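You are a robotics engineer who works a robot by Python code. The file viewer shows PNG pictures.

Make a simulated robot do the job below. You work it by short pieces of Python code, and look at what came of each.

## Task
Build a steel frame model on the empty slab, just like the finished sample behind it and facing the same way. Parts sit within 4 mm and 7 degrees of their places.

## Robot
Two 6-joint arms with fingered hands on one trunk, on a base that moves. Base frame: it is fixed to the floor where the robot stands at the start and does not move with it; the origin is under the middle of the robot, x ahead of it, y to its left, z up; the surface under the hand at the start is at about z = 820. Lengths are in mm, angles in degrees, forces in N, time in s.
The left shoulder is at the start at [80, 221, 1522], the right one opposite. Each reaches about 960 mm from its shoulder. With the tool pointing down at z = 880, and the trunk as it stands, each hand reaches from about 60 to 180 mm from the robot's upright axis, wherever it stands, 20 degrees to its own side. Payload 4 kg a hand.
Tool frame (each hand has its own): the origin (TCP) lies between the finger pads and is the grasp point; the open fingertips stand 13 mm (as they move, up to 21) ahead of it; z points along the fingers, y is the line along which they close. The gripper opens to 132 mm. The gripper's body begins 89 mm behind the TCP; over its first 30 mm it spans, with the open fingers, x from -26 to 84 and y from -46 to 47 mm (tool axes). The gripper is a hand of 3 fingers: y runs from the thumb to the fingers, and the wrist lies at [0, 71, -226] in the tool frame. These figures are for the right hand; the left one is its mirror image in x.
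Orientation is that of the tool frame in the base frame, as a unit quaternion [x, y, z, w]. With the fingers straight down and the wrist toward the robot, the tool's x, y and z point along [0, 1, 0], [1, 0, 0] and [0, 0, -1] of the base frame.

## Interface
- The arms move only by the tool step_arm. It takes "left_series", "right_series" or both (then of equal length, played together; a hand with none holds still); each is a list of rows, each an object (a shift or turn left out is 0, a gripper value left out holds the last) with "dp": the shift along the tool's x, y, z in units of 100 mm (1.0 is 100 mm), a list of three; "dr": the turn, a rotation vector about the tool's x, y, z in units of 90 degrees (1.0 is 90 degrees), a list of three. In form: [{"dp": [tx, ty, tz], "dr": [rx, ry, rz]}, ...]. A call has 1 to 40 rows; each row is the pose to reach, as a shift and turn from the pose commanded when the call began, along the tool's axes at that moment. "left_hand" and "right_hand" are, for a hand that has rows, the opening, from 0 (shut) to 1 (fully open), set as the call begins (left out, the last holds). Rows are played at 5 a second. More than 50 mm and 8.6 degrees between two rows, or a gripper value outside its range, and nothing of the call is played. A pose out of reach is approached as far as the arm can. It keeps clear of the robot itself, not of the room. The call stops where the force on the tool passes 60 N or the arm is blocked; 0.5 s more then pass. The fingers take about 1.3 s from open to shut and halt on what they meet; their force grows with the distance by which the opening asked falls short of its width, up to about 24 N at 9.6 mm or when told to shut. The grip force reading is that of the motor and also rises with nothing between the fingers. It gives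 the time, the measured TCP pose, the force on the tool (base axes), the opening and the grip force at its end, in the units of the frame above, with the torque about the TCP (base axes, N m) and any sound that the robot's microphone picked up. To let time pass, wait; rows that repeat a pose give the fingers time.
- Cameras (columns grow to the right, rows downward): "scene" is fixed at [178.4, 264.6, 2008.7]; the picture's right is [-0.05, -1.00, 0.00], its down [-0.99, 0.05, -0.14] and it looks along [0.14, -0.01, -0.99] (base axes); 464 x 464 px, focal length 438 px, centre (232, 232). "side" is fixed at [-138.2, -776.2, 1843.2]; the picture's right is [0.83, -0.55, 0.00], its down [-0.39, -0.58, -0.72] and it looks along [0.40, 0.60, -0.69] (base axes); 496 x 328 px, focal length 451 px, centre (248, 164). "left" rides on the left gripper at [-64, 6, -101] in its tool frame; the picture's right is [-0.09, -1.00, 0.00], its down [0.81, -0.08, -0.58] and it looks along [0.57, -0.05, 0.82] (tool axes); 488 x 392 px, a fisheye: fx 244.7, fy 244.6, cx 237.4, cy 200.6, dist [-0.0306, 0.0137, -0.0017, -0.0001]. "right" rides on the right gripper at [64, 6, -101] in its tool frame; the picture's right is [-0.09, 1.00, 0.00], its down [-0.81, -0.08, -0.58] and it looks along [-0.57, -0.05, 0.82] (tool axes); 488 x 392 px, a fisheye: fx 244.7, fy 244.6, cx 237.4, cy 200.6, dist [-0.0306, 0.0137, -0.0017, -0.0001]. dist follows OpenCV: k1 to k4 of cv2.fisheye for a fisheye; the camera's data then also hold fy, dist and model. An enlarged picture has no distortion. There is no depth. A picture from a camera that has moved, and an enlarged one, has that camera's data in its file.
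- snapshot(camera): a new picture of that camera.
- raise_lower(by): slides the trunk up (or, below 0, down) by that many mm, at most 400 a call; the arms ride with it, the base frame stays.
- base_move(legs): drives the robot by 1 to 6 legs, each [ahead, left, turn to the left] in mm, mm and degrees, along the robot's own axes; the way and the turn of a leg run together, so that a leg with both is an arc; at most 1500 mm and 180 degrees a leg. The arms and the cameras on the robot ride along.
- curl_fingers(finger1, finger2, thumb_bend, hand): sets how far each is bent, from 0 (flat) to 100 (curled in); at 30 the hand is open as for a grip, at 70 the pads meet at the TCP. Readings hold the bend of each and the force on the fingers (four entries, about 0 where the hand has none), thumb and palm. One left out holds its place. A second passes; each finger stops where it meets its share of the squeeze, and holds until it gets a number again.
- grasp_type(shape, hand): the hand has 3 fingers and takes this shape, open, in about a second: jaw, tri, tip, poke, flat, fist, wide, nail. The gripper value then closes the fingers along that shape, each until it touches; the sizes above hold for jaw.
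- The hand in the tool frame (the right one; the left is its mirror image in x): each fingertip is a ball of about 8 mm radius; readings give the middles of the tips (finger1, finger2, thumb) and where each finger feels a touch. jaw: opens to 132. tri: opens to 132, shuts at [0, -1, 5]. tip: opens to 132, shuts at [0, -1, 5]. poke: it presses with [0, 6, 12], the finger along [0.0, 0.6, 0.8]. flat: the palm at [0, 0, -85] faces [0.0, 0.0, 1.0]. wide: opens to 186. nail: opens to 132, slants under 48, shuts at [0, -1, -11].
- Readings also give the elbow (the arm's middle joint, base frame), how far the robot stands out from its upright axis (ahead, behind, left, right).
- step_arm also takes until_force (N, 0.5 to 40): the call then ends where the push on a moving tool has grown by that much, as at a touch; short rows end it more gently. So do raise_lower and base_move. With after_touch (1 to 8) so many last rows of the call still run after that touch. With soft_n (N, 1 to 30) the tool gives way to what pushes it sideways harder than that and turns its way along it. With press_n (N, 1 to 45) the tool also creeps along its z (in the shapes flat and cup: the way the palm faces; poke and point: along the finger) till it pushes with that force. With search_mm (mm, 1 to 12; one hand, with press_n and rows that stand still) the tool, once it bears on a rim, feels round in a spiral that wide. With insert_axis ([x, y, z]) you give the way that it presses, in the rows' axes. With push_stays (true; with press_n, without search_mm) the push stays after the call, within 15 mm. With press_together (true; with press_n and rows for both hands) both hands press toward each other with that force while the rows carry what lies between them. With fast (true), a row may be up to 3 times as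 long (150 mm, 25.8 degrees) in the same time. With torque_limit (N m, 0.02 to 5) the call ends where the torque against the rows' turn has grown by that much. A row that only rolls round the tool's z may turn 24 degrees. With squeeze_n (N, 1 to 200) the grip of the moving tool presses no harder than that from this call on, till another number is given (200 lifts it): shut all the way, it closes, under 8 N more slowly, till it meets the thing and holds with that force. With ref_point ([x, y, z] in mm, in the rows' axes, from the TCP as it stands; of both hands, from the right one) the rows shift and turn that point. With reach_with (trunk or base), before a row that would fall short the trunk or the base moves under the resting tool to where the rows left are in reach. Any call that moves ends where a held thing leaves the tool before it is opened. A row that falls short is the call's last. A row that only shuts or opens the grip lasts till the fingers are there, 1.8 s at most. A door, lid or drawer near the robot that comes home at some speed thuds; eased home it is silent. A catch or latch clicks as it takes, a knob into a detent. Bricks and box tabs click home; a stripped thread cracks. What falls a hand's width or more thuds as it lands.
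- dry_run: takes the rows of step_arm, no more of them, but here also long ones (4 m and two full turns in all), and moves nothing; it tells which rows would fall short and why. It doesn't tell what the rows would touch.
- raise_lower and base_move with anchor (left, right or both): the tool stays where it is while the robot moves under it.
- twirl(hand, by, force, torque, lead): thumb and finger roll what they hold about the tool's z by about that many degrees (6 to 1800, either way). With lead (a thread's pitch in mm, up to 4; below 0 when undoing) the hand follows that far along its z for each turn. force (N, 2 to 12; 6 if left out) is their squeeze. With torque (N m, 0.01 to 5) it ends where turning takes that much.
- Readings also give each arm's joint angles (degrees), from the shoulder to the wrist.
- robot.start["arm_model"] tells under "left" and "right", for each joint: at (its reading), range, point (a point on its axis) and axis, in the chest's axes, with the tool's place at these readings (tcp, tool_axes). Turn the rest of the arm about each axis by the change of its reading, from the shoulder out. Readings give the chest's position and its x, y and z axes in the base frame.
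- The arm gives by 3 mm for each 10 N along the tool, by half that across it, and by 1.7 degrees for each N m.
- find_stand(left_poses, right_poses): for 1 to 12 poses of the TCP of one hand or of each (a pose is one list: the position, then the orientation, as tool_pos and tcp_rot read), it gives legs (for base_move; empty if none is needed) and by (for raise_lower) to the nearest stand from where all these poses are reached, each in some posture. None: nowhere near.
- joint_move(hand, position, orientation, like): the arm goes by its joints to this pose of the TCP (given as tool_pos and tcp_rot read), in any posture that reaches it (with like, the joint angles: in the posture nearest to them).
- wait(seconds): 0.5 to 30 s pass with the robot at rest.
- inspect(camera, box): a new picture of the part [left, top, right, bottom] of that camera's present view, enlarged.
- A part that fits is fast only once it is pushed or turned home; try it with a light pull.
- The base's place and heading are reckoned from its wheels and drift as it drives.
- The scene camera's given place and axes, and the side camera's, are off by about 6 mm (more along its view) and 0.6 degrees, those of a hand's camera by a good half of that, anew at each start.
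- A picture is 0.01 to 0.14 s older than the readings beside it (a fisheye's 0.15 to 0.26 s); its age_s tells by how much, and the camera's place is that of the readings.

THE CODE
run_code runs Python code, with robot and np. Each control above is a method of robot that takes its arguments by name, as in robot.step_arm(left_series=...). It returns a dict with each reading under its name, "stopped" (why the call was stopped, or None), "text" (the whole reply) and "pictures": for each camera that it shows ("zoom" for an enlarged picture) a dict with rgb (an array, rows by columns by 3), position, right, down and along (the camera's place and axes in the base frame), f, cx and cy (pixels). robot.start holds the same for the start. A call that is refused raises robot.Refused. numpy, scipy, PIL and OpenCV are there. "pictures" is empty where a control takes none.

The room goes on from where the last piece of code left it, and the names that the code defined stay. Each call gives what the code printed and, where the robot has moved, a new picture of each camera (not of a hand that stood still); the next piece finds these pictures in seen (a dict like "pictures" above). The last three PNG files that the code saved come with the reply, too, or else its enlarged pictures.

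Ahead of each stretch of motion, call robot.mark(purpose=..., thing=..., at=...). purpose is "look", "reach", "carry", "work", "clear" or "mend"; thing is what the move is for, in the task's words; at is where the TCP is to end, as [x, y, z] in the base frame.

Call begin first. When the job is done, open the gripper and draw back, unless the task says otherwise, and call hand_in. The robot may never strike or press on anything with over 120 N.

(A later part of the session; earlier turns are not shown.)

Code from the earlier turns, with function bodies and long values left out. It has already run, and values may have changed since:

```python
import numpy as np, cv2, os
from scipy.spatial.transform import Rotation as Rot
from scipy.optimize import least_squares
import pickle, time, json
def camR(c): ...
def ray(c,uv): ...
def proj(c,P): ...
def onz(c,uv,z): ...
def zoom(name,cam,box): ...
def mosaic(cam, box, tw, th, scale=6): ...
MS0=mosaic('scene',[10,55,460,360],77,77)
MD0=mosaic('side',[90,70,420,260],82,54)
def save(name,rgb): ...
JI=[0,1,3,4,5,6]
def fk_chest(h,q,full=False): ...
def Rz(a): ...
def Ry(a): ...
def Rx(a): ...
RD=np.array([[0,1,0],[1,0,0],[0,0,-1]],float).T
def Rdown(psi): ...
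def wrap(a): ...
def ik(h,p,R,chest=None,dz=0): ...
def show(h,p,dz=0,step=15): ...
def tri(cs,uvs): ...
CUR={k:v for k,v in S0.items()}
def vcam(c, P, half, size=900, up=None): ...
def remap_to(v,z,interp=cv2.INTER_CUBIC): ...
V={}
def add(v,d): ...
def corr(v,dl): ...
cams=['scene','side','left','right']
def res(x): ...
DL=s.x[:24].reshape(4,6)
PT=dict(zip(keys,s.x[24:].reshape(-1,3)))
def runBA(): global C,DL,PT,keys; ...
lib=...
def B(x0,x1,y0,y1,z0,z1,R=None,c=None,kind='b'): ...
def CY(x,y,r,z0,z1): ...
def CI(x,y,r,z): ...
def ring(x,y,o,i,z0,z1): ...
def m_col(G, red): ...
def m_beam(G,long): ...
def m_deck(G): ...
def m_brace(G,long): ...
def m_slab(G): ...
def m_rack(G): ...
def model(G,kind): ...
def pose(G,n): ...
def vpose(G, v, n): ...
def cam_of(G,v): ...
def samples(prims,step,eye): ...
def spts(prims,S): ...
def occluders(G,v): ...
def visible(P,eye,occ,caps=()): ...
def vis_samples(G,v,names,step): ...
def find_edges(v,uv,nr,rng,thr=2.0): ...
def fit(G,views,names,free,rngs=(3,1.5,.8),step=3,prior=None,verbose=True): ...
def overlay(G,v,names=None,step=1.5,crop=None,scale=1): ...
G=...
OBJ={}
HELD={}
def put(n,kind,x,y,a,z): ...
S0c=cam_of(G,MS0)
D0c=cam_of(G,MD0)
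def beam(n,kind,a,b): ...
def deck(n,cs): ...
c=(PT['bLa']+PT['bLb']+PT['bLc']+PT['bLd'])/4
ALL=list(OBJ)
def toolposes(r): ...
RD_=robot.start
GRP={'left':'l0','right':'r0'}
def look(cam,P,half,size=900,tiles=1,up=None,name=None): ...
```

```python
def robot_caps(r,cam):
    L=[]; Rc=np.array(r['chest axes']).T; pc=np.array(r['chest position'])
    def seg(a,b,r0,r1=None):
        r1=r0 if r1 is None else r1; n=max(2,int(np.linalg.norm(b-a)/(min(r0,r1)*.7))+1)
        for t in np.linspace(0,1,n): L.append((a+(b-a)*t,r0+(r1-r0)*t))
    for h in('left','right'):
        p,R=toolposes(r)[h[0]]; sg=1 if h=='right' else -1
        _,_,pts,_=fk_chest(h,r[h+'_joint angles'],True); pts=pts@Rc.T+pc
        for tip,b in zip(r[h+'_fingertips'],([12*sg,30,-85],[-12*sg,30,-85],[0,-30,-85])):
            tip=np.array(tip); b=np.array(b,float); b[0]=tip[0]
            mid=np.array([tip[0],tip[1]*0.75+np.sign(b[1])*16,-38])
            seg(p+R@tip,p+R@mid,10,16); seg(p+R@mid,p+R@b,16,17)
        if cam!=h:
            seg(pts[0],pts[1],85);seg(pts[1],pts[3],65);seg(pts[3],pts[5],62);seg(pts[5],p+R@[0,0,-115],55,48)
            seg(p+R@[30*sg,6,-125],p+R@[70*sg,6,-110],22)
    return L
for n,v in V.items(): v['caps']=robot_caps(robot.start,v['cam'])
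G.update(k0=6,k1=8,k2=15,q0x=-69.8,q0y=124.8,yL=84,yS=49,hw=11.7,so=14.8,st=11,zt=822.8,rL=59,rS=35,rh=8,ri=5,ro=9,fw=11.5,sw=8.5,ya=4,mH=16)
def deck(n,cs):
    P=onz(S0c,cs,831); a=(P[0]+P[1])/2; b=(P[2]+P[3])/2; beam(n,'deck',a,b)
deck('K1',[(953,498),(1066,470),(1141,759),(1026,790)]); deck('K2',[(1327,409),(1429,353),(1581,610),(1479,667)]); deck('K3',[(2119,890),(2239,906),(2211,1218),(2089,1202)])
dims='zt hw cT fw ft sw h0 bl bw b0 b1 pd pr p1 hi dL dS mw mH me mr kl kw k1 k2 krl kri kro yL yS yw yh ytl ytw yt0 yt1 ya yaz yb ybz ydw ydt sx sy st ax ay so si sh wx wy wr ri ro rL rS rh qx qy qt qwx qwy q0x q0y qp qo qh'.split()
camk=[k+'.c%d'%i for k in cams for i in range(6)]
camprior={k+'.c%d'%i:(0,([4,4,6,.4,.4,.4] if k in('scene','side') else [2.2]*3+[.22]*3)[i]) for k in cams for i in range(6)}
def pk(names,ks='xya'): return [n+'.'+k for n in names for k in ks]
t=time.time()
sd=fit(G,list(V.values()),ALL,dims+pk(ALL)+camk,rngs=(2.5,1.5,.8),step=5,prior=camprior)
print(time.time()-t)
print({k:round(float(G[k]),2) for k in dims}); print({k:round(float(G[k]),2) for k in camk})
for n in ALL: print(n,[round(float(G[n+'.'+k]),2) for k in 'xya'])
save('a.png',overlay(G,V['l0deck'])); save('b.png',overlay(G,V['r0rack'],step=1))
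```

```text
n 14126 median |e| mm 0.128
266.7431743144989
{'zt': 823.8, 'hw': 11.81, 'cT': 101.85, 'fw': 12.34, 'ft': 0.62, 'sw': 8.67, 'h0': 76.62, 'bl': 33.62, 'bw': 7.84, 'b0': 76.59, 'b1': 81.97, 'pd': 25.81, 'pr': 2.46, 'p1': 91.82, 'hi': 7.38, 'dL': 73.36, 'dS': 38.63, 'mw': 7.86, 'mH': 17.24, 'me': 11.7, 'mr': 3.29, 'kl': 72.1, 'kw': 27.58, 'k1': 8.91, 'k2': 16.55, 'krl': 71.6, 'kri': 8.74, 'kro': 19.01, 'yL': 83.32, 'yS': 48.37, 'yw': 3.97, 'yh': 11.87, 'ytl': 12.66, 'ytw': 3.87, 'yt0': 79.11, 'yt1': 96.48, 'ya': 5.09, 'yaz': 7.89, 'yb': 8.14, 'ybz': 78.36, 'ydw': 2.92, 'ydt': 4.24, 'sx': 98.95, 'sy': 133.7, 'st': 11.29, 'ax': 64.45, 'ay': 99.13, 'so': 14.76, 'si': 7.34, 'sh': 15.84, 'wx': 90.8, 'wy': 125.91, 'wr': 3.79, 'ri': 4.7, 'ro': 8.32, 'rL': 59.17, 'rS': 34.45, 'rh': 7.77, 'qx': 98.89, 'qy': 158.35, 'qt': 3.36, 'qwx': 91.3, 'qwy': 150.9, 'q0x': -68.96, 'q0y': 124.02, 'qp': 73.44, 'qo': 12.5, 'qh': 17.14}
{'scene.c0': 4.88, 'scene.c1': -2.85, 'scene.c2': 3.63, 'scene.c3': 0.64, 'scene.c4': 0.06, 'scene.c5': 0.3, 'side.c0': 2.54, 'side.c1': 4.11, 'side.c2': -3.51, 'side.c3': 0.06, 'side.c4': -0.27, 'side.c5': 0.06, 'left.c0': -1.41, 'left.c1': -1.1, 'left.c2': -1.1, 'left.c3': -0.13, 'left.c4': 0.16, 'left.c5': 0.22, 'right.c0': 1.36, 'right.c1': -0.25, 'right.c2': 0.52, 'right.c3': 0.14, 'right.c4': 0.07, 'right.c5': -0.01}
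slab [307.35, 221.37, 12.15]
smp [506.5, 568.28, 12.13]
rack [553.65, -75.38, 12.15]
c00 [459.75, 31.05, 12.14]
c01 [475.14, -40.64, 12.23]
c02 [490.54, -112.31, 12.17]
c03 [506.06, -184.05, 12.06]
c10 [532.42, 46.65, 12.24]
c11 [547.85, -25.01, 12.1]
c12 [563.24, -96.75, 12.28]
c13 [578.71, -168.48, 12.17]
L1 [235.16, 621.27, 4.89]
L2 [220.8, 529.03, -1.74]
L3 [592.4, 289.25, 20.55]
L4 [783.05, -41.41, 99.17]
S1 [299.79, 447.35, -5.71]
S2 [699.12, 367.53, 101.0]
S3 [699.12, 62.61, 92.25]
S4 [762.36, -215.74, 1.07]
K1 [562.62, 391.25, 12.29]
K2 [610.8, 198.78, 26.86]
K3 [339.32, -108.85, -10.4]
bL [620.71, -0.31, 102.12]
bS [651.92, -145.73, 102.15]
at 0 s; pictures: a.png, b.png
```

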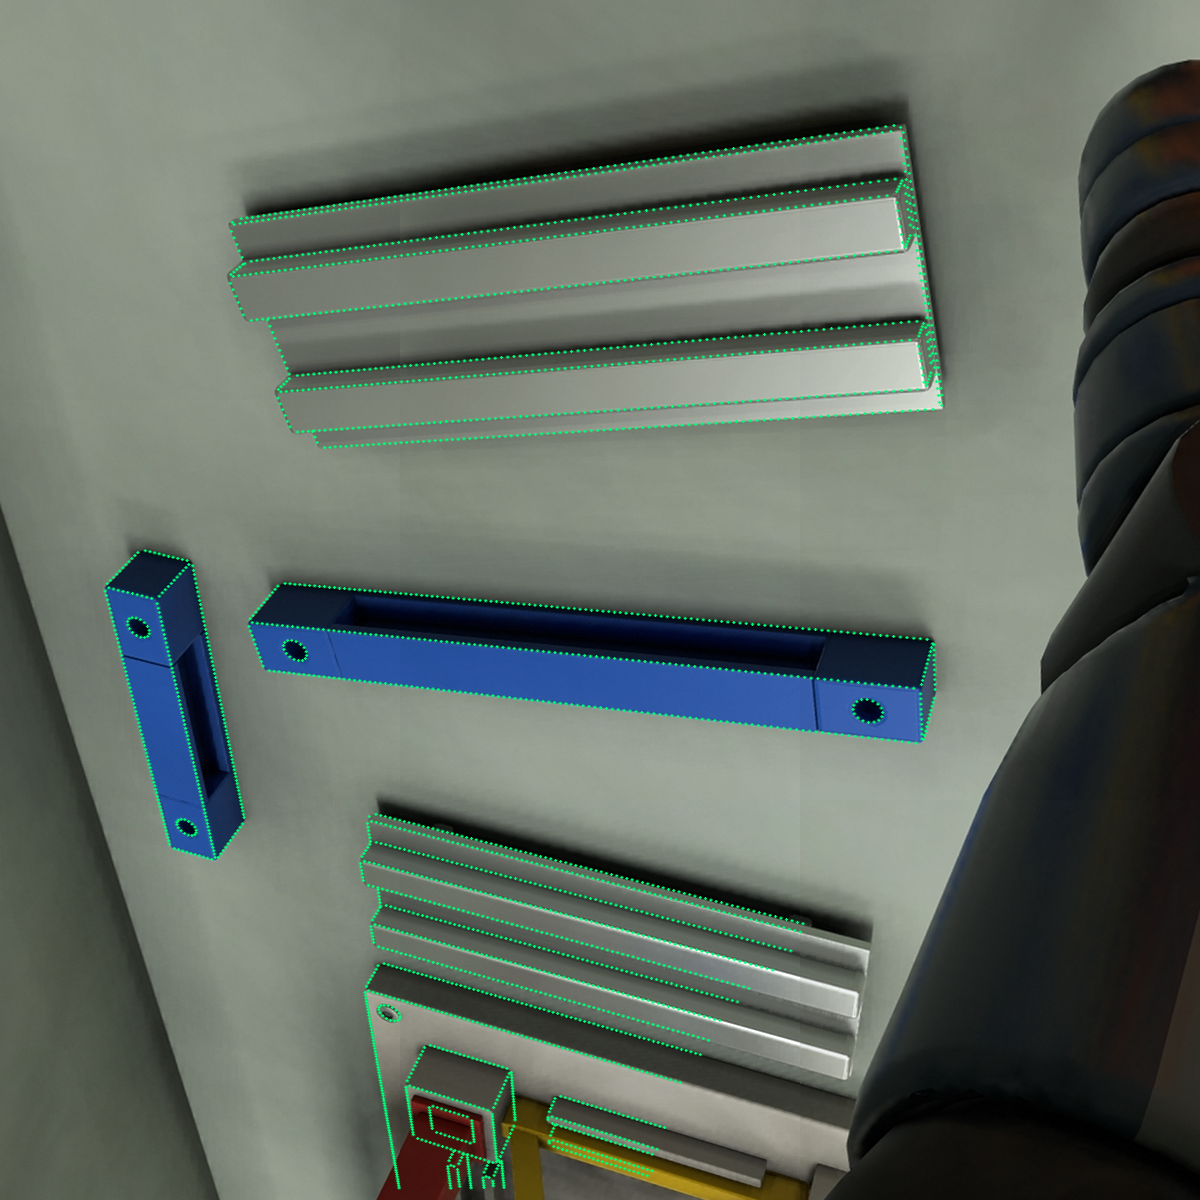

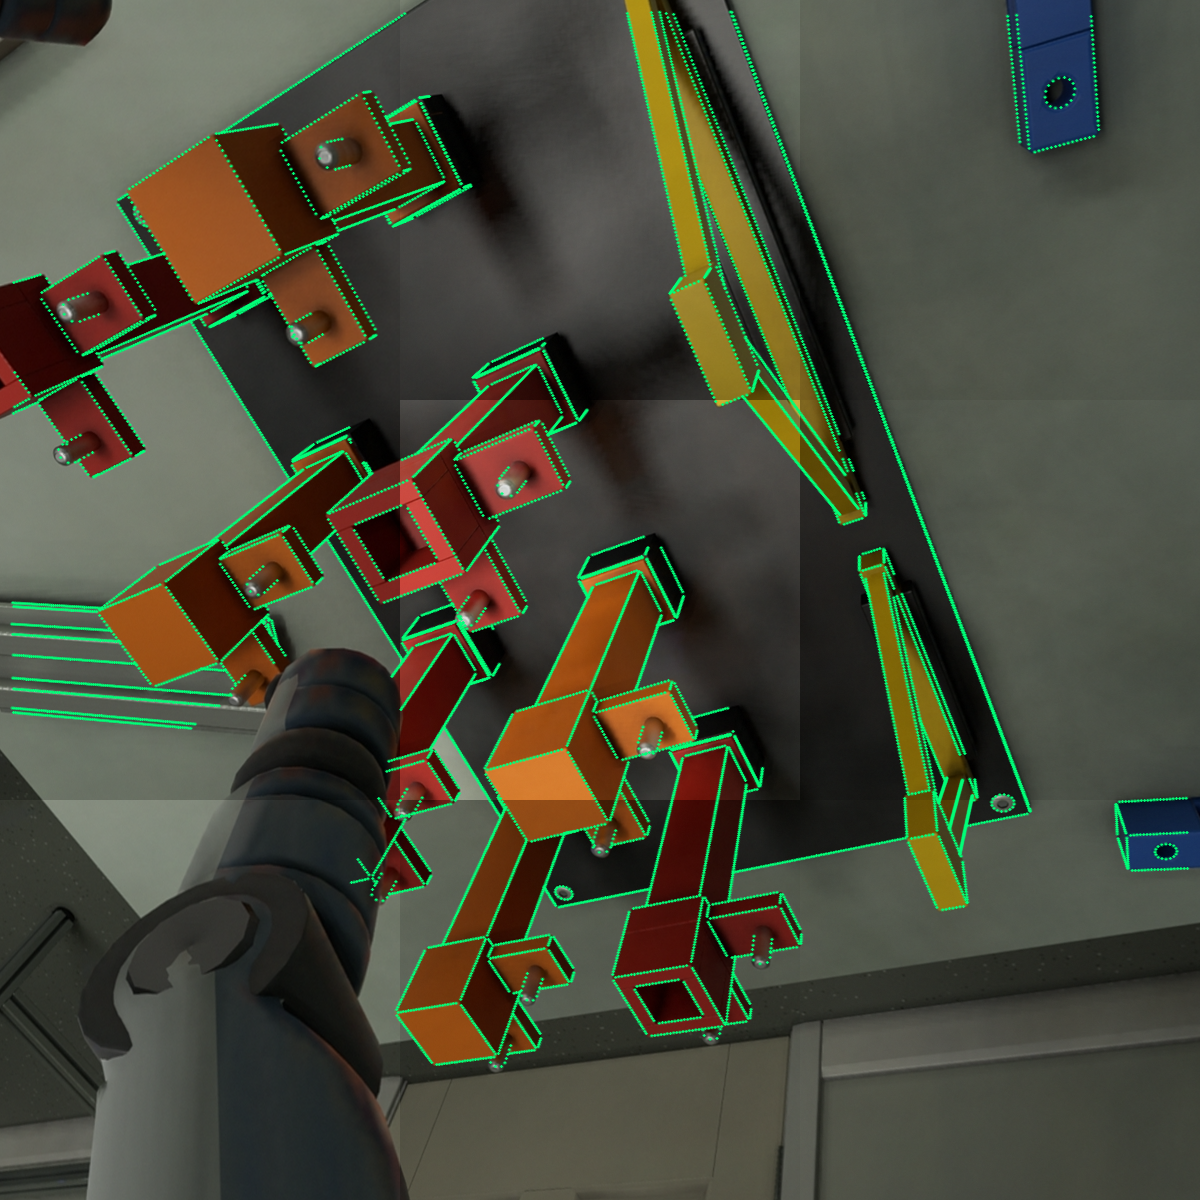

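```python
G.update(zt=823.3,qt=3.9,qh=15.85,ft=3,st=11.8,mH=17.75,k0=7.4,k1=9.4,k2=17.05)
for k in ('cT','h0','b0','b1','p1'): G[k]+=1.25
G['yt0']-=0.05; G['p1']+=2
zs=lambda G:G['zt']+G['st']
def place_list(pre,root):
    a=G[root+'.a']; c=np.array([G[root+'.x'],G[root+'.y'],0]); L={}
    def P(n,kind,x,y,da,z):
        q=c+Rz(a)@[x,y,0]; L[pre+n]=(kind,q[0],q[1],a+da,z)
    ax,ay=G['ax'],G['ay']
    for n,(sx,sy,da) in dict(FL=(-1,1,0),BL=(1,1,-90),BR=(1,-1,180),FR=(-1,-1,90)).items():
        P('r'+n,'red',sx*ax,sy*ay,da,lambda G:zs(G)+G['sh']); P('o'+n,'org',sx*ax,sy*ay,da,lambda G:zs(G)+G['sh']+G['cT'])
    for n,(k,x,y,da) in dict(F=('L',-ax,0,90),B=('L',ax,0,90),L=('S',0,ay,0),R=('S',0,-ay,0)).items():
        P('1'+n,k,x,y,da,lambda G:zs(G)+G['sh']+G['b1']); P('2'+n,k,x,y,da,lambda G:zs(G)+G['sh']+G['cT']+G['b1'])
    for n,y in dict(L=57.3,M=0,R=-57.3).items(): P('k'+n,'deck',0,y,0,lambda G:zs(G)+G['sh']+G['b1']+G['mH']-G['k0'])
    P('yF','bL',-ax,0,90,zs); P('yR','bS',0,-ay,0,zs)
    return L
SM=place_list('s_','smp')
for n,x in SM.items(): put(n,*x)
ALL=list(OBJ)
for v in V.values(): v['objs']=list(ALL)
sm=[n for n in SM if n not in('s_1B',)]
for n in sm: G[n+'.z']=0
t=time.time(); sd=fit(G,[MS0,MD0,V['l0deck']],sm,pk(sm),rngs=(2,1),step=5); print(time.time()-t)
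for n in sm:
    q=Rz(-G['smp.a'])@[G[n+'.x']-G['smp.x'],G[n+'.y']-G['smp.y'],0]; print(n,q[:2],round(wrap(G[n+'.a']-G['smp.a']),1))
save('a.png',overlay(G,MS0,list(SM)+['smp'],step=2,crop=(160,330,1020,1060),scale=1.5))
```

```text
n 2527 median |e| mm 0.199
18.788388967514038
s_rFL [-64.14  99.24] -0.6
s_oFL [-64.24  99.21] -0.0
s_rBL [65.16 99.51] -90.0
s_oBL [64.66 99.3 ] -89.9
s_rBR [ 64.28 -99.1 ] -179.6
s_oBR [ 64.8  -99.15] -179.9
s_rFR [-64.21 -99.16] 90.0
s_oFR [-64.32 -99.13] 89.6
s_1F [-64.08   0.18] 90.0
s_2F [-64.24   0.02] 90.0
s_2B [64.73  0.06] 90.0
s_1L [ 0.19 99.37] -0.0
s_2L [ 0.18 99.3 ] 0.0
s_1R [  0.19 -99.13] 0.0
s_2R [  0.19 -99.12] -0.0
s_kL [ 0.14 57.77] 0.1
s_kM [0.26 0.18] 0.0
s_kR [  0.32 -57.35] 0.0
s_yF [-64.23  -0.06] 90.0
s_yR [  0.18 -98.93] 0.0
at 0 s; pictures: a.png
```

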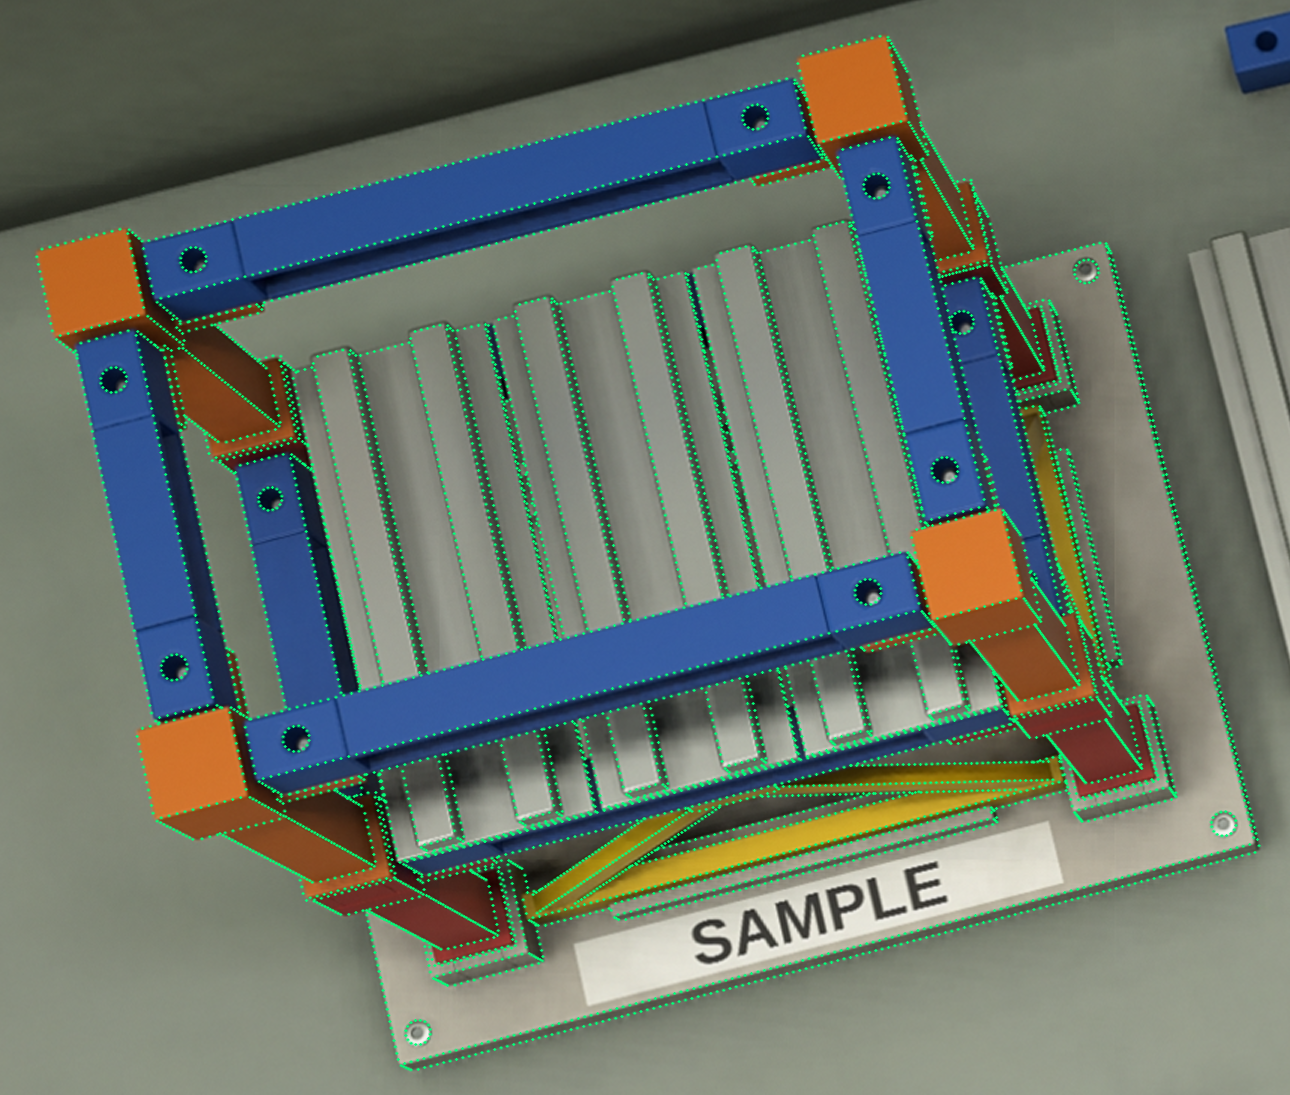

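```python
TG=place_list('','slab')
def feas(h,p,psi,dzs=(60,0,-60,-120,-200,-280,-340)):
    s=''
    for dz in dzs:
        so=ik(h,p,Rdown(psi),dz=dz)
        if not so: s+='   .     '; continue
        q,m=so[0]; s+='%4d/%-4d'%(m,q[6]) if m>0 else '   x     '
    return s
HZ=dict(red=102,org=102,L=17,S=17,deck=25,bL=95,bS=95)
print('dz: 60,0,-60,-120,-200,-280,-340 (margin/q7)')
for n in [n for n in OBJ if n[:2]!='s_' and OBJ[n]['kind'] in HZ]:
    k=OBJ[n]['kind']; R,t=pose(G,n); p=t+[0,0,HZ[k]]
    ps=[G[n+'.a'],G[n+'.a']-90] if k in('red','org') else [G[n+'.a']+90,G[n+'.a']-90]
    for h in('left','right'):
        for psi in ps:
            s=feas(h,p,psi)
            if '/' in s: print('%-4s %-5s %4d'%(n,h,psi%360),s)
print()
for n,(k,x,y,a,z) in TG.items():
    p=np.array([x,y,z(G)+HZ[k]])
    ps=[a,a-90] if k in('red','org') else [a+90,a-90]
    for h in('left','right'):
        for psi in ps:
            s=feas(h,p,psi)
            if '/' in s: print('%-4s %-5s %4d'%(n,h,psi%360),s,p)
```

```text
eft   110    .       40/83    30/91    22/98    13/106    4/115    x     
L3   left   290    .       28/-61   17/-70    8/-76    x        x        x     
L3   right  290    .        .        .        .        .       20/103   29/110 
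L4   left   189    .        .        .        .        .       29/-141  26/-145
S1   left    84    8/31     x        x        x        x        x        x     
S1   left   264   52/-112  48/-119  37/-125  27/-131  15/-138   6/-145   1/-152
S1   right  264    .        .        .       14/157    8/163    6/165    5/166 
S3   left   182    .        .       20/-151  15/-156  11/-160   9/-162   7/-164
S3   right  182    .        .        .       26/-145  20/-151  16/-155  14/-157
S4   right   91    .        .        .        .        .       18/-88   11/-94 
S4   right  271    .        .        .        .        .       18/87    11/93  
K1   left   102    .       28/68    18/76    10/82     0/91     x        x     
K1   left   282   21/-67   35/-80   25/-88   18/-94    8/-103   0/-111   x     
K2   left   116   28/85    49/98    40/106   31/112   21/120   12/127    5/132 
K2   left   296    .        .       11/-55    1/-62    x        x        x     
K2   right  116    .        .        .        .        .       12/-77    5/-84 
K2   right  296    .        .        .        .       30/91    20/101   14/106 
K3   left    79   59/105   50/113   42/119   33/125   22/132   11/139    2/145 
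K3   left   259   17/-38    5/-44    x        x        x        x        x     
K3   right   79   12/-44    3/-50    x        x        x        x        x     
K3   right  259   50/93    43/100   34/107   24/113   13/122    3/132    x     
bL   left   192   46/-125  39/-132  33/-138  29/-142  24/-147  18/-151  11/-154
bL   left    12    .        .        2/32     x        x        x        x     
bL   right  192    9/-162   6/-165   4/-167   3/-168   1/-170   0/-171   x     
bS   left   192    .        .       34/-118  45/-126  35/-132  26/-137  20/-140
bS   right  192    0/171    x        x        x        x        x        x     

rFL  left   282   24/-81   17/-87    8/-93    x        x        x        x      [223.49 304.72 952.94]
rFL  right   12   17/53     6/61     x        x        x        x        x      [223.49 304.72 952.94]
rFL  right  282   31/140   26/145   23/148   19/152   16/155   12/159    5/162  [223.49 304.72 952.94]
oFL  left   282   10/-91    1/-99    x        x        x        x        x      [ 223.49  304.72 1056.05]
oFL  right  282   24/147   20/151   17/154   14/157    9/160    0/164    x      [ 223.49  304.72 1056.05]
rBL  left   282   21/-87   14/-94    6/-101   x        x        x        x      [349.5  331.84 952.94]
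rBL  left   192    9/162    7/164    5/166    3/168    x        x        x      [349.5  331.84 952.94]
rBL  right  282   43/122   41/130   36/135   32/139   26/144   17/148   11/151  [349.5  331.84 952.94]
rBL  right  192   37/-106  37/-115  37/-121  30/-126  20/-132  12/-137   7/-141 [349.5  331.84 952.94]
oBL  left   282    8/-99    0/-107   x        x        x        x        x      [ 349.5   331.84 1056.05]
oBL  left   192    6/165    4/167    1/169    x        x        x        x      [ 349.5   331.84 1056.05]
oBL  right  282   38/133   33/138   29/142   23/145   14/149    7/153    2/156  [ 349.5   331.84 1056.05]
oBL  right  192   37/-119  32/-125  25/-129  18/-133  10/-139   4/-144   0/-147 [ 349.5   331.84 1056.05]
rBR  left   192   33/-138  28/-143  19/-147  11/-151   3/-157   x        x      [391.21 138.02 952.94]
rBR  left   102   33/102   25/108   17/115    8/122    x        x        x      [391.21 138.02 952.94]
rBR  right  192   42/-129  36/-135  32/-139  26/-143  14/-149   3/-155   x      [391.21 138.02 952.94]
rBR  right  102    4/-50    x        x        x        x        x        x      [391.21 138.02 952.94]
oBR  left   192   21/-146  13/-150   6/-154   1/-159   x        x        x      [ 391.21  138.02 1056.05]
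oBR  left   102   19/113   11/120    2/128    x        x        x        x      [ 391.21  138.02 1056.05]
oBR  right  192   33/-138  28/-142  20/-147  11/-151   0/-157   x        x      [ 391.21  138.02 1056.05]
rFR  left   102   29/107   19/113    9/119    0/126    x        x        x      [265.2  110.9  952.94]
oFR  left   102   12/117    3/124    x        x        x        x        x      [ 265.2   110.9  1056.05]
1F   left   192   22/-138  14/-142   4/-147   x        x        x        x      [244.35 207.81 951.16]
1F   right  192   29/-109  29/-115  24/-121  16/-127   6/-135   x        x      [244.35 207.81 951.16]
1F   right   12    4/54     x        x        x        x        x        x      [244.35 207.81 951.16]
2F   left   192    6/-145   x        x        x        x        x        x      [ 244.35  207.81 1054.26]
2F   right  192   26/-119  19/-125  11/-131   3/-137   x        x        x      [ 244.35  207.81 1054.26]
1B   left   192    8/-163   6/-165   4/-167   2/-169   x        x        x      [370.36 234.93 951.16]
1B   right  192   43/-119  43/-125  34/-130  26/-135  16/-141   7/-146   1/-151 [370.36 234.93 951.16]
1B   right   12   15/37     0/45     x        x        x        x        x      [370.36 234.93 951.16]
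2B   left   192    5/-166   3/-168   1/-170   x        x        x        x      [ 370.36  234.93 1054.26]
2B   right  192   37/-129  29/-133  21/-138  14/-142   4/-148   x        x      [ 370.36  234.93 1054.26]
1L   left   102    6/66     x        x        x        x        x        x      [286.5  318.28 951.16]
1L   left   282   23/-85   15/-91    7/-98    x        x        x        x      [286.5  318.28 951.16]
1L   right  282   40/131   34/137   30/141   26/145   21/150   14/154    7/157  [286.5  318.28 951.16]
2L   left   282    9/-96    1/-104   x        x        x        x        x      [ 286.5   318.28 1054.26]
2L   right  282   31/140   27/144   23/148   20/151   11/155    3/159    x      [ 286.5   318.28 1054.26]
1R   left   102   35/104   25/110   16/116    8/123    x        x        x      [328.21 124.46 951.16]
1R   right  282   45/118   36/124   28/129   19/134    8/142    x        x      [328.21 124.46 951.16]
2R   left   102   18/114   10/121    3/129    x        x        x        x      [ 328.21  124.46 1054.26]
2R   right  282   30/128   22/133   13/138    5/144    x        x        x      [ 328.21  124.46 1054.26]
kL   left   102   10/75     2/82     x        x        x        x        x      [295.3  277.38 969.51]
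kL   left   282   13/-79    6/-85    x        x        x        x        x      [295.3  277.38 969.51]
kL   right  102    8/-31    x        x        x        x        x        x      [295.3  277.38 969.51]
kL   right  282   39/132   34/137   30/141   26/145   18/150    8/154    1/158  [295.3  277.38 969.51]
kM   left   102   20/86    12/92     4/100    x        x        x        x      [307.35 221.37 969.51]
kM   left   282    5/-69    x        x        x        x        x        x      [307.35 221.37 969.51]
kM   right  282   43/128   38/133   32/138   24/142   13/148    3/154    x      [307.35 221.37 969.51]
kR   left   102   29/97    21/104   12/111    4/119    x        x        x      [319.41 165.35 969.51]
kR   right  282   45/124   37/129   28/134   20/139    8/146    x        x      [319.41 165.35 969.51]
yF   left   192   23/-136  18/-141   7/-145   x        x        x        x      [244.35 207.81 930.1 ]
yF   right  192   29/-107  29/-113  27/-119  19/-125   9/-132   x        x      [244.35 207.81 930.1 ]
yF   right   12    8/52     x        x        x        x        x        x      [244.35 207.81 930.1 ]
yR   left   102   39/101   28/108   19/114   10/121    1/132    x        x      [328.21 124.46 930.1 ]
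yR   left   282    0/-51    x        x        x        x        x        x      [328.21 124.46 930.1 ]
yR   right  102    1/-45    x        x        x        x        x        x      [328.21 124.46 930.1 ]
yR   right  282   48/116   39/122   31/127   22/133   11/140    0/148    x      [328.21 124.46 930.1 ]
at 0 s; pictures: none, as the robot has not moved
```

```python
for n in [n for n in OBJ if n[:2]!='s_' and OBJ[n]['kind'] in HZ and n[0] in 'cL' or n=='S2']:
    k=OBJ[n]['kind']; R,t=pose(G,n); p=t+[0,0,HZ[k]]
    ps=[G[n+'.a'],G[n+'.a']-90] if k in('red','org') else [G[n+'.a']+90,G[n+'.a']-90]
    for h in('left','right'):
        for psi in ps:
            s=feas(h,p,psi)
            if '/' in s: print('%-4s %-5s %4d'%(n,h,psi%360),s)
r=robot.dry_run(right_series=[{'dp':[0,-1.5,0],'dr':[0,0,1.0]}]); print(r['text'])
```

```text
c00  left   282    0/-50    x        x        x        x        x        x     
c00  right  282   34/98    26/105   18/111   11/117    1/126    x        x     
c01  left    12    2/43     x        x        x        x        x        x     
c01  left   282    2/-42    x        x        x        x        x        x     
c01  right  282   27/91    19/98    12/104    5/111    x        x        x     
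c02  left    12   13/44     1/51     x        x        x        x        x     
c02  left   282   12/-32    x        x        x        x        x        x     
c02  right  282   21/84    13/90     6/97     x        x        x        x     
c03  left    12    .       11/45     2/56     x        x        x        x     
c03  right  282   15/76     8/82     0/89     x        x        x        x     
c10  left    12    1/31     x        x        x        x        x        x     
c10  left   282    7/-52    x        x        x        x        x        x     
c10  right   12   12/14     x        x        x        x        x        x     
c10  right  282   36/94    28/101   20/107   13/113    5/121    x        x     
c11  left    12   12/33     x        x        x        x        x        x     
c11  left   282   13/-43    0/-50    x        x        x        x        x     
c11  right   12    3/9      x        x        x        x        x        x     
c11  right  282   30/88    22/95    15/101    8/107    x        x        x     
c12  left    12    .       13/38     x        x        x        x        x     
c12  right   12    0/1      x        x        x        x        x        x     
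c12  right  282   25/81    17/88     9/95     3/101    x        x        x     
c13  left    12    .        .        .        4/49     x        x        x     
c13  right   12    1/-5     x        x        x        x        x        x     
c13  right  282   21/74    12/81     5/88     x        x        x        x     
L1   left    94   18/19     2/23     x        x        x        x        x     
L1   left   274   40/-131  33/-138  28/-143  24/-147  19/-152  15/-156  10/-160
L2   left    88    6/18     x        x        x        x        x        x     
L2   left   268   37/-134  30/-141  26/-145  22/-149  17/-154   8/-159   3/-163
L2   right  268    .        .        .        .        .        4/167    2/169 
L3   left   110    .       40/83    30/91    22/98    13/106    4/115    x     
L3   left   290    .       28/-61   17/-70    8/-76    x        x        x     
L3   right  290    .        .        .        .        .       20/103   29/110 
L4   left   189    .        .        .        .        .       29/-141  26/-145
right hand would fall short: row 1 (row 1: joint 3 at its end (1 is at the shoulder); short by 147.0 mm and 87.0 degrees; another posture of the arm reaches the last pose; with reach_with the robot looks for a place from which the rows are in reach)
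right fingertips at the last pose, as now bent (base frame): [[510.0, -92.0, 1026.0], [486.0, -92.0, 1026.0], [498.0, 57.0, 1027.0]]
at 0 s; pictures: scene, side
```

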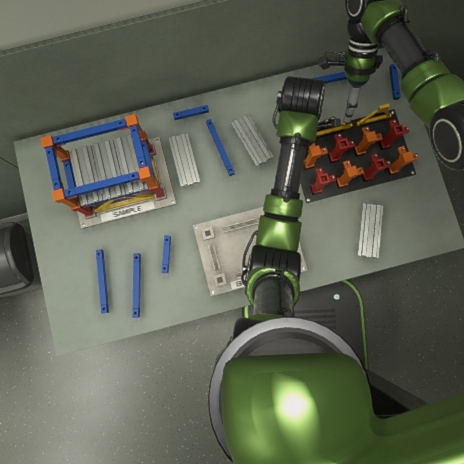

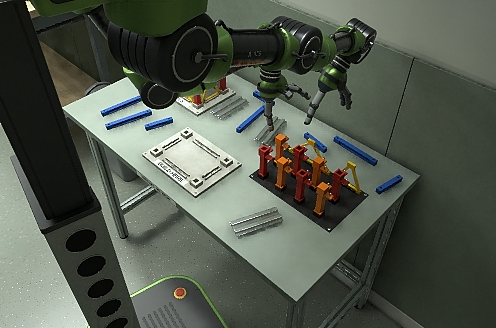

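```python
lib2=r'''
class Track(dict):
    def __init__(s,d): super().__init__(d); s.used=set()
    def __getitem__(s,k): s.used.add(k); return super().__getitem__(k)
    def get(s,k,d=None):
        s.used.add(k); return super().get(k,d)
def fit(G,views,names,free,rngs=(3,1.5,.8),step=3,prior=None,verbose=True,its=3,extra=None):
    prior=prior or {}; free=list(dict.fromkeys(free)); idx={k:i for i,k in enumerate(free)}; N=len(free)
    for k in free: G.setdefault(k,0.)
    G0=dict(G)
    for rg in rngs:
        M=[]
        for v in views:
            for n,(S,uv,nr,sc) in vis_samples(G,v,names,v.get('step',step)).items():
                off,ok,g=find_edges(v,uv,nr,np.maximum(rg*sc,2.0))
                if ok.any(): M.append((v,n,S[ok],(uv+off[:,None]*nr)[ok],nr[ok],np.minimum(1,g[ok]/8)**.5/np.hypot(np.maximum(.15,rg/5)*sc[ok],.5)*v.get('w',1),sc[ok]))
        for it in range(its):
            A=np.zeros((N,N)); b=np.zeros(N); E=[]; camc={}; modc={}
            for v,n,S,uv,nr,w,sc in M:
                if id(v) not in camc:
                    T=Track(G); c=cam_of(T,v); d={}
                    for k in T.used&set(free):
                        G[k]+=1e-3; d[k]=cam_of(G,v); G[k]-=1e-3
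                    camc[id(v)]=(c,d)
                kd=OBJ[n]['kind']
                if kd not in modc:
                    T=Track(G); m=model(T,kd); d={}
                    for k in T.used&set(free):
                        G[k]+=1e-3; d[k]=model(G,kd); G[k]-=1e-3
                    modc[kd]=(m,d)
                c,dc=camc[id(v)]; m,dm=modc[kd]
                T=Track(G); R,t=vpose(T,v,n); pk_=T.used&set(free)
                Pl,_=spts(m,S); e=((proj(c,Pl@R.T+t)-uv)*nr).sum(1); E.append(e/sc)
                ks=list(set(dc)|set(dm)|pk_); J=np.zeros((len(e),len(ks)))
                for j,k in enumerate(ks):
                    R2,t2=R,t
                    if k in pk_: G[k]+=1e-3; R2,t2=vpose(G,v,n); G[k]-=1e-3
                    P2=spts(dm[k],S)[0] if k in dm else Pl
                    J[:,j]=(((proj(dc.get(k,c),P2@R2.T+t2)-uv)*nr).sum(1)-e)/1e-3
                W=w*w/(1+(e*w)**2)*0.3; ii=[idx[k] for k in ks]
                A[np.ix_(ii,ii)]+=J.T@(J*W[:,None]); b[ii]+=J.T@(W*e)
            for k in free:
                mu,sg=prior.get(k,(G0[k],3.)); A[idx[k],idx[k]]+=1/sg**2; b[idx[k]]+=(G[k]-mu)/sg**2
            dx=-np.linalg.solve(A,b)
            for k in free: G[k]+=dx[idx[k]]
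    sd=np.sqrt(np.diag(np.linalg.inv(A)))
    if verbose and E:
        a=np.concatenate(E); print('fit n',len(a),'median |e| mm %.3f'%np.median(np.abs(a)))
        if verbose>1:
            for m,x in zip(M,E): print('  ',m[0].get('name'),m[1],len(x),'%.2f'%np.median(np.abs(x)))
    return dict(zip(free,sd))
def toR(s): return Rdown(s[3])@Rx(-s[4])@Ry(s[5])
def to6(p,R,near=None):
    a=Rot.from_matrix(RD.T@R).as_euler('ZXY',degrees=True); psi=-a[0]
    if near is not None: psi=near+wrap(psi-near)
    return np.array([*p,psi,-a[1],a[2]])
def chest(r=None):
    r=r or RD_; return dict(p=np.array(r['chest position'],float),R=np.array(r['chest axes']).T)
def ik1(h,s,dz=0):
    so=ik(h,s[:3],toR(s),chest(),dz)
    return so[0] if so else (None,-99)
def here(h,near=None): return to6(*toolposes(RD_)[h[0]],near)
WS=np.array([1,1,1,5.5,5.5,5.5])
def dense(W,rad=60):
    W=[np.r_[w,np.zeros(6-len(w))] for w in W]; W=[w for i,w in enumerate(W) if i==0 or np.abs(w-W[i-1]).max()>1e-6]
    rad=[rad]*len(W) if np.isscalar(rad) else [0]+list(rad)+[0]; out=[W[0]]
    nm=lambda d:max(np.linalg.norm(d[:3]),5.5*np.linalg.norm(d[3:]))
    def line(b):
        a=out[-1]; n=max(1,int(nm(b-a)/6)); out.extend(a+(b-a)*t for t in np.arange(1,n+1)/n)
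    for i in range(1,len(W)-1):
        a,b,c=W[i-1:i+2]; fa=min(rad[i]/nm(a-b),.5 if i>1 else .9); fc=min(rad[i]/nm(c-b),.5 if i<len(W)-2 else .9)
        A=b+(a-b)*fa; Cc=b+(c-b)*fc; line(A); n=max(2,int((nm(A-b)+nm(Cc-b))/6))
        out.extend((1-t)**2*A+2*t*(1-t)*b+t*t*Cc for t in np.arange(1,n+1)/n)
    line(W[-1]); return np.array(out)
def autotilt(h,D,m=7,dz=0,slope=0.7):
    need=np.zeros(len(D)); m0=min(m,ik1(h,D[0],dz)[0][5]+114.5 if ik1(h,D[0],dz)[0] is not None else 0); m1=min(m,ik1(h,D[-1],dz)[0][5]+114.5)
    for i,s in enumerate(D):
        mm=min(m,m0+i*.25,m1+(len(D)-1-i)*.25)
        for th in np.arange(0,50,1.):
            q,_=ik1(h,s+[0,0,0,0,th,0],dz)
            if q is not None and q[5]>-115+mm: break
        need[i]=th
    if need.max()==0: return D
    i=np.arange(len(D)); env=np.max(need[None]-slope*np.abs(i[:,None]-i[None]),1).clip(0)
    from scipy.ndimage import gaussian_filter1d as gf
    env=np.maximum(gf(env,2,mode='nearest'),need); env=np.minimum(env,np.maximum(need,2*np.minimum(i,len(D)-1-i))); env[0]=env[-1]=0
    D=D.copy(); D[:,4]+=env; return D
def cost(D,v,w):
    Rs=Rot.from_matrix([toR(s) for s in D]); da=np.degrees((Rs[:-1].inv()*Rs[1:]).magnitude())
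    return np.r_[0,np.cumsum(np.maximum(np.linalg.norm(np.diff(D[:,:3],axis=0),axis=1)/v,da/w)+1e-9)]
def resample(D,n=None,v=42,w=7.6,ramp=2.0):
    c=cost(D,v,w); n=n or int(np.ceil(c[-1]+ramp))
    t=np.linspace(0,n,400); sp=np.minimum(1,np.minimum(t,n-t)/min(ramp,n/2)+1e-3); s=np.r_[0,np.cumsum((sp[1:]+sp[:-1])/2)]; s*=c[-1]/s[-1]
    s=np.interp(np.arange(1,n+1),t,s)
    return np.array([np.interp(s,c,D[:,k]) for k in range(6)]).T
def mkrows(h,P):
    p0,R0=CMD[h]
    return [dict(dp=[round(float(x),5) for x in R0.T@(s[:3]-p0)/100],dr=[round(float(x),5) for x in Rot.from_matrix(R0.T@toR(s)).as_rotvec()/(np.pi/2)]) for s in P]
def spheres(h,s,gap,dz=0):
    p,R=s[:3],toR(s); q,_=ik1(h,s,dz); sg=1 if h=='right' else -1; L=[]
    def seg(a,b,r0,r1,tag):
        n=max(2,int(np.linalg.norm(b-a)/(min(r0,r1)*.6))+1)
        for t in np.linspace(0,1,n): L.append((*(a+(b-a)*t),r0+(r1-r0)*t,tag))
    for x,y in ((12,1),(-12,1),(0,-1)):
        tip,kn,b=[p+R@np.array([x,y*a,z]) for a,z in finger(gap)]
        seg(tip,kn,8.5,11,0); seg(kn,b,13,13,0)
    seg(p+R@[0,0,-125],p+R@[0,25,-172],48,45,1); seg(p+R@[30*sg,6,-120],p+R@[68*sg,6,-108],12,20,1)
    w=p+R@[0,71,-226]; seg(p+R@[0,25,-172],w,45,62,1)
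    if q is not None:
        ch=chest(); pts=fk_chest(h,q,True)[2]@ch['R'].T+ch['p']+[0,0,dz]; seg(w,pts[3],58,62,2); seg(pts[3],pts[1],68,70,2)
    return np.array(L)
def finger(gap): return [(gap/2+8,FZ(gap)),(28+gap*.25,-38),(30,-88)]
FZ=lambda gap:9.
def boxes(names):
    L=[]
    for n in names:
        R,t=pose(G,n)
        for kind,c,hh,Rp in model(G,OBJ[n]['kind']):
            if kind in 'bc': L.append((n,t+R@c,hh,R@Rp))
    return [l[0] for l in L],np.array([l[1] for l in L]),np.array([l[2] for l in L]),np.array([l[3] for l in L])
def part_pts(n):
    pr=[p for p in model(G,OBJ[n]['kind']) if p[0]=='b']; S=samples(pr,8,np.zeros(3)); P=spts(pr,S)[0]
    cs=np.array([[a,b,c] for a in(1,-1) for b in(1,-1) for c in(1,-1)])
    return np.r_[P,np.concatenate([c+(cs*hh)@R.T for _,c,hh,R in pr])]
def clear_of(Sp,bx):
    nm,c,hh,R=bx; q=np.abs(np.einsum('bij,sbi->sbj',R,Sp[:,None,:3]-c[None]))-hh[None]
    d=np.linalg.norm(q.clip(0),axis=2)+np.minimum(q.max(2),0)-Sp[:,3:4]; i,j=np.unravel_index(d.argmin(),d.shape); best=(d[i,j],nm[j])
    e=(Sp[:,2]-Sp[:,3]-G['zt']).min()
    if e<best[0]: best=(e,'table')
    e=(WALL-Sp[:,:3]@Rz(12.15)[:,0]-Sp[:,3]).min()
    if e<best[0]: best=(e,'wall')
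    return best
def held_rel(n):
    hn=HOLD[n]; return Rot.from_rotvec(np.radians([G[hn+'.r%d'%i] for i in range(3)])).as_matrix()@HELD[hn],np.array([G[hn+'.t%d'%i] for i in range(3)])
def check(paths,gaps=None,skip=(),dz=0,show=1):
    gaps=gaps or {}; n=max(len(P) for P in paths.values()); bx=boxes([x for x in ALL if x not in HOLD and x not in skip]); worst={}
    dzs=np.broadcast_to(dz,(n,))
    for i in range(n):
        sp={}; txt='%2d'%i
        for h in('left','right'):
            s=paths[h][min(i,len(paths[h])-1)] if h in paths else here(h)+[0,0,dzs[i],0,0,0]
            sp[h]=spheres(h,s,gaps.get(h,RD_[h+'_finger_gap']),dzs[i])
            if h not in paths and not np.any(dzs): continue
            q,m=ik1(h,s,dzs[i]); d=clear_of(sp[h],bx); txt+=' | %s %s q%s m%3.0f %4.0f %s'%(h[0],np.round(s).astype(int),None if q is None else np.round(q[JI]).astype(int),m,*d)
            worst[h+' m']=min(worst.get(h+' m',(999,)),(round(float(m),1),i)); worst[h]=min(worst.get(h,(999,)),(round(float(d[0]),1),d[1],i))
            for x,hn in HOLD.items():
                if hn[0]==h[0]:
                    Rr,t=held_rel(x); P=(part_pts(x)@Rr.T+t)@toR(s).T+s[:3]; P=np.c_[P,np.zeros(len(P))]; d=clear_of(P,bx); txt+=' held %4.0f %s'%d
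                    sp[h]=np.r_[sp[h],np.c_[P[::6],np.zeros(len(P[::6]))]]
        a,b=sp['left'],sp['right']; d=(np.linalg.norm(a[:,None,:3]-b[None,:,:3],axis=2)-a[:,3:4]-b[None,:,3]).min(); txt+=' | arms %.0f'%d
        worst['arms']=min(worst.get('arms',(999,)),(round(float(d)),i))
        if show and (i%show==0 or i==n-1): print(txt)
    print(worst)
'''
open('lib2.py','w').write(lib2); exec(lib2)
HOLD={}
S0c=cam_of(G,MS0); D0c=cam_of(G,MD0)
E=np.r_[onz(S0c,[(100,498),(1290,200),(1100,245),(1740,95)],G['zt']),onz(D0c,[(1975,632),(1400,310),(1438,1100),(400,690)],G['zt'])]
print(E@Rz(12.15))
WALL=(E@Rz(12.15))[:2,0].mean()
for h in('left','right'):
    r=robot.dry_run(**{h+'_series':[{'dp':[0,0,0]}]}); print(r['text'])
    p,R=toolposes(RD_)[h[0]]; print(np.array(RD_[h+'_fingertips'])@R.T+p)
print({k:v for k,v in r.items() if k!='pictures'})
```

```text
[[ 812.99  682.56  823.3 ]
 [ 811.23   99.9   823.3 ]
 [ 812.78  193.53  823.3 ]
 [ 806.75 -122.91  823.3 ]
 [ 811.2  -414.64  823.3 ]
 [ 816.77  -29.53  823.3 ]
 [ 371.73 -390.22  823.3 ]
 [ 201.36  147.78  823.3 ]]
every row is in reach
left fingertips at the last pose, as now bent (base frame): [[656.0, 81.0, 1023.0], [657.0, 104.0, 1020.0], [524.0, 88.0, 952.0]]
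[[ 657.36   82.24 1023.06]
 [ 659.14  105.84 1020.31]
 [ 526.44   89.55  953.65]]
every row is in reach
right fingertips at the last pose, as now bent (base frame): [[722.0, -6.0, 1026.0], [722.0, -30.0, 1026.0], [573.0, -18.0, 1027.0]]
[[ 724.81   -4.01 1025.99]
 [ 724.41  -28.91 1025.32]
 [ 575.91  -16.91 1026.09]]
{'stopped': None, 'text': 'every row is in reach\nright fingertips at the last pose, as now bent (base frame): [[722.0, -6.0, 1026.0], [722.0, -30.0, 1026.0], [573.0, -18.0, 1027.0]]', 'every row is in reach': '', 'right fingertips at the last pose, as now bent (base frame)': [[722.0, -6.0, 1026.0], [722.0, -30.0, 1026.0], [573.0, -18.0, 1027.0]]}
at 0 s; pictures: scene, side
```

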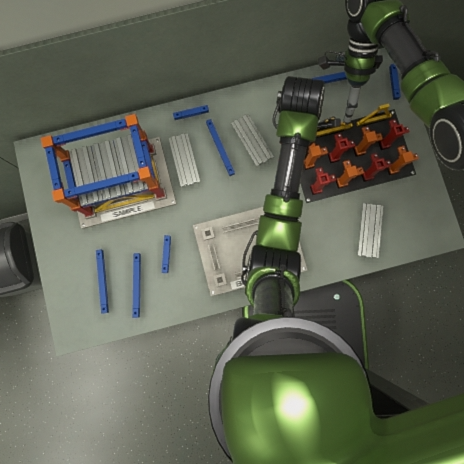

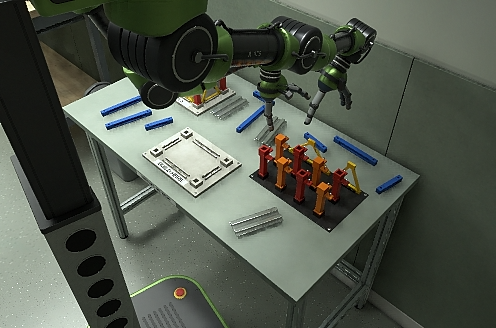

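```python
for ty in (-15,-10,-5,0,5,10,15):
    print(ty,ik1('right',np.array([G['bS.x'],G['bS.y'],915,192.15,0,ty]),60),ik1('right',np.array([G['bS.x'],G['bS.y'],1060,192.15,0,ty]),60)[1],ik1('right',np.array([328,124,925,282.15,0,ty]),60)[1])
def getR(h):
    k=h+' fingertips at the last pose, as now bent (base frame)'
    f=lambda dp:np.mean(robot.dry_run(**{h+'_series':[{'dp':dp}]})[k],0)
    a=f([0,0,0]); x=f([30,0,0])-a; y=f([0,30,0])-a
    u,s,vt=np.linalg.svd(np.c_[x/3000,y/3000,np.cross(x,y)/9e6]); return u@vt
CMD={}
for h in('left','right'):
    R=getR(h); CMD[h]=(toolposes(RD_)[h[0]][0],R); print(to6(*CMD[h]),here(h))
l0=here('left')+[0,0,60,0,0,0]; r0=here('right')+[0,0,60,0,0,0]
Dl=autotilt('left',dense([l0,[610,60,1050,-60,10,0],[G['bL.x'],G['bL.y'],1020,-167.9,0,0],[G['bL.x'],G['bL.y'],975,-167.9,0,0]]),dz=60)
Dr=autotilt('right',dense([r0,[640,-160,1100,-40,12,0],[600,-290,1080,-160,0,0]]),dz=60)
n=max(len(resample(Dl)),len(resample(Dr))); check({'left':resample(Dl,n),'right':resample(Dr,n)},dict(left=28,right=28),dz=60)
```

```text
-15 (array([ -0.32,  25.12,   0.  ,  49.8 ,  30.14, -40.46, 156.51]), np.float64(15.48850987108807)) 1.0388084771624335 38.08214106871286
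-10 (array([ -2.44,  23.94,   0.  ,  52.43,  22.13, -39.48, 161.43]), np.float64(10.57434734674186)) -0.060059215175044756 41.26686058826495
-5 (array([ -4.61,  23.11,   0.  ,  54.19,  13.95, -38.65, 166.4 ]), np.float64(5.598619908058481)) -1.130353491487682 44.84950415665841
0 (array([ -6.82,  22.58,   0.  ,  55.17,   5.57, -37.98, 171.51]), np.float64(0.4936277253617902)) -2.204200547657166 48.828737775591534
5 (array([ -9.05,  22.33,   0.  ,  55.39,  -3.  , -37.53, 176.77]), np.float64(-4.77363996046526)) -3.313975621348561 53.198912949595325
10 (array([ -11.27,   22.37,    0.  ,   54.88,  -11.72,  -37.3 , -177.79]), np.float64(-5.787204247747638)) -4.491363204890973 55.97317993459039
15 (array([ -13.45,   22.71,    0.  ,   53.6 ,  -20.55,  -37.33, -172.18]), np.float64(-0.1792241486034527)) -5.766319950581675 54.52133801248107
Traceback (most recent call last):
  File "code22", line 11, in <module>
    R=getR(h); CMD[h]=(toolposes(RD_)[h[0]][0],R); print(to6(*CMD[h]),here(h))
  File "code22", line 7, in getR
    a=f([0,0,0]); x=f([30,0,0])-a; y=f([0,30,0])-a
                    ~^^^^^^^^^^
  File "code22", line 6, in <lambda>
    f=lambda dp:np.mean(robot.dry_run(**{h+'_series':[{'dp':dp}]})[k],0)
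                        ~~~~~~~~~~~~~^^^^^^^^^^^^^^^^^^^^^^^^^^^^^
Refused: 30 is not a number from -15 to 15
at 0 s; pictures: scene, side
```

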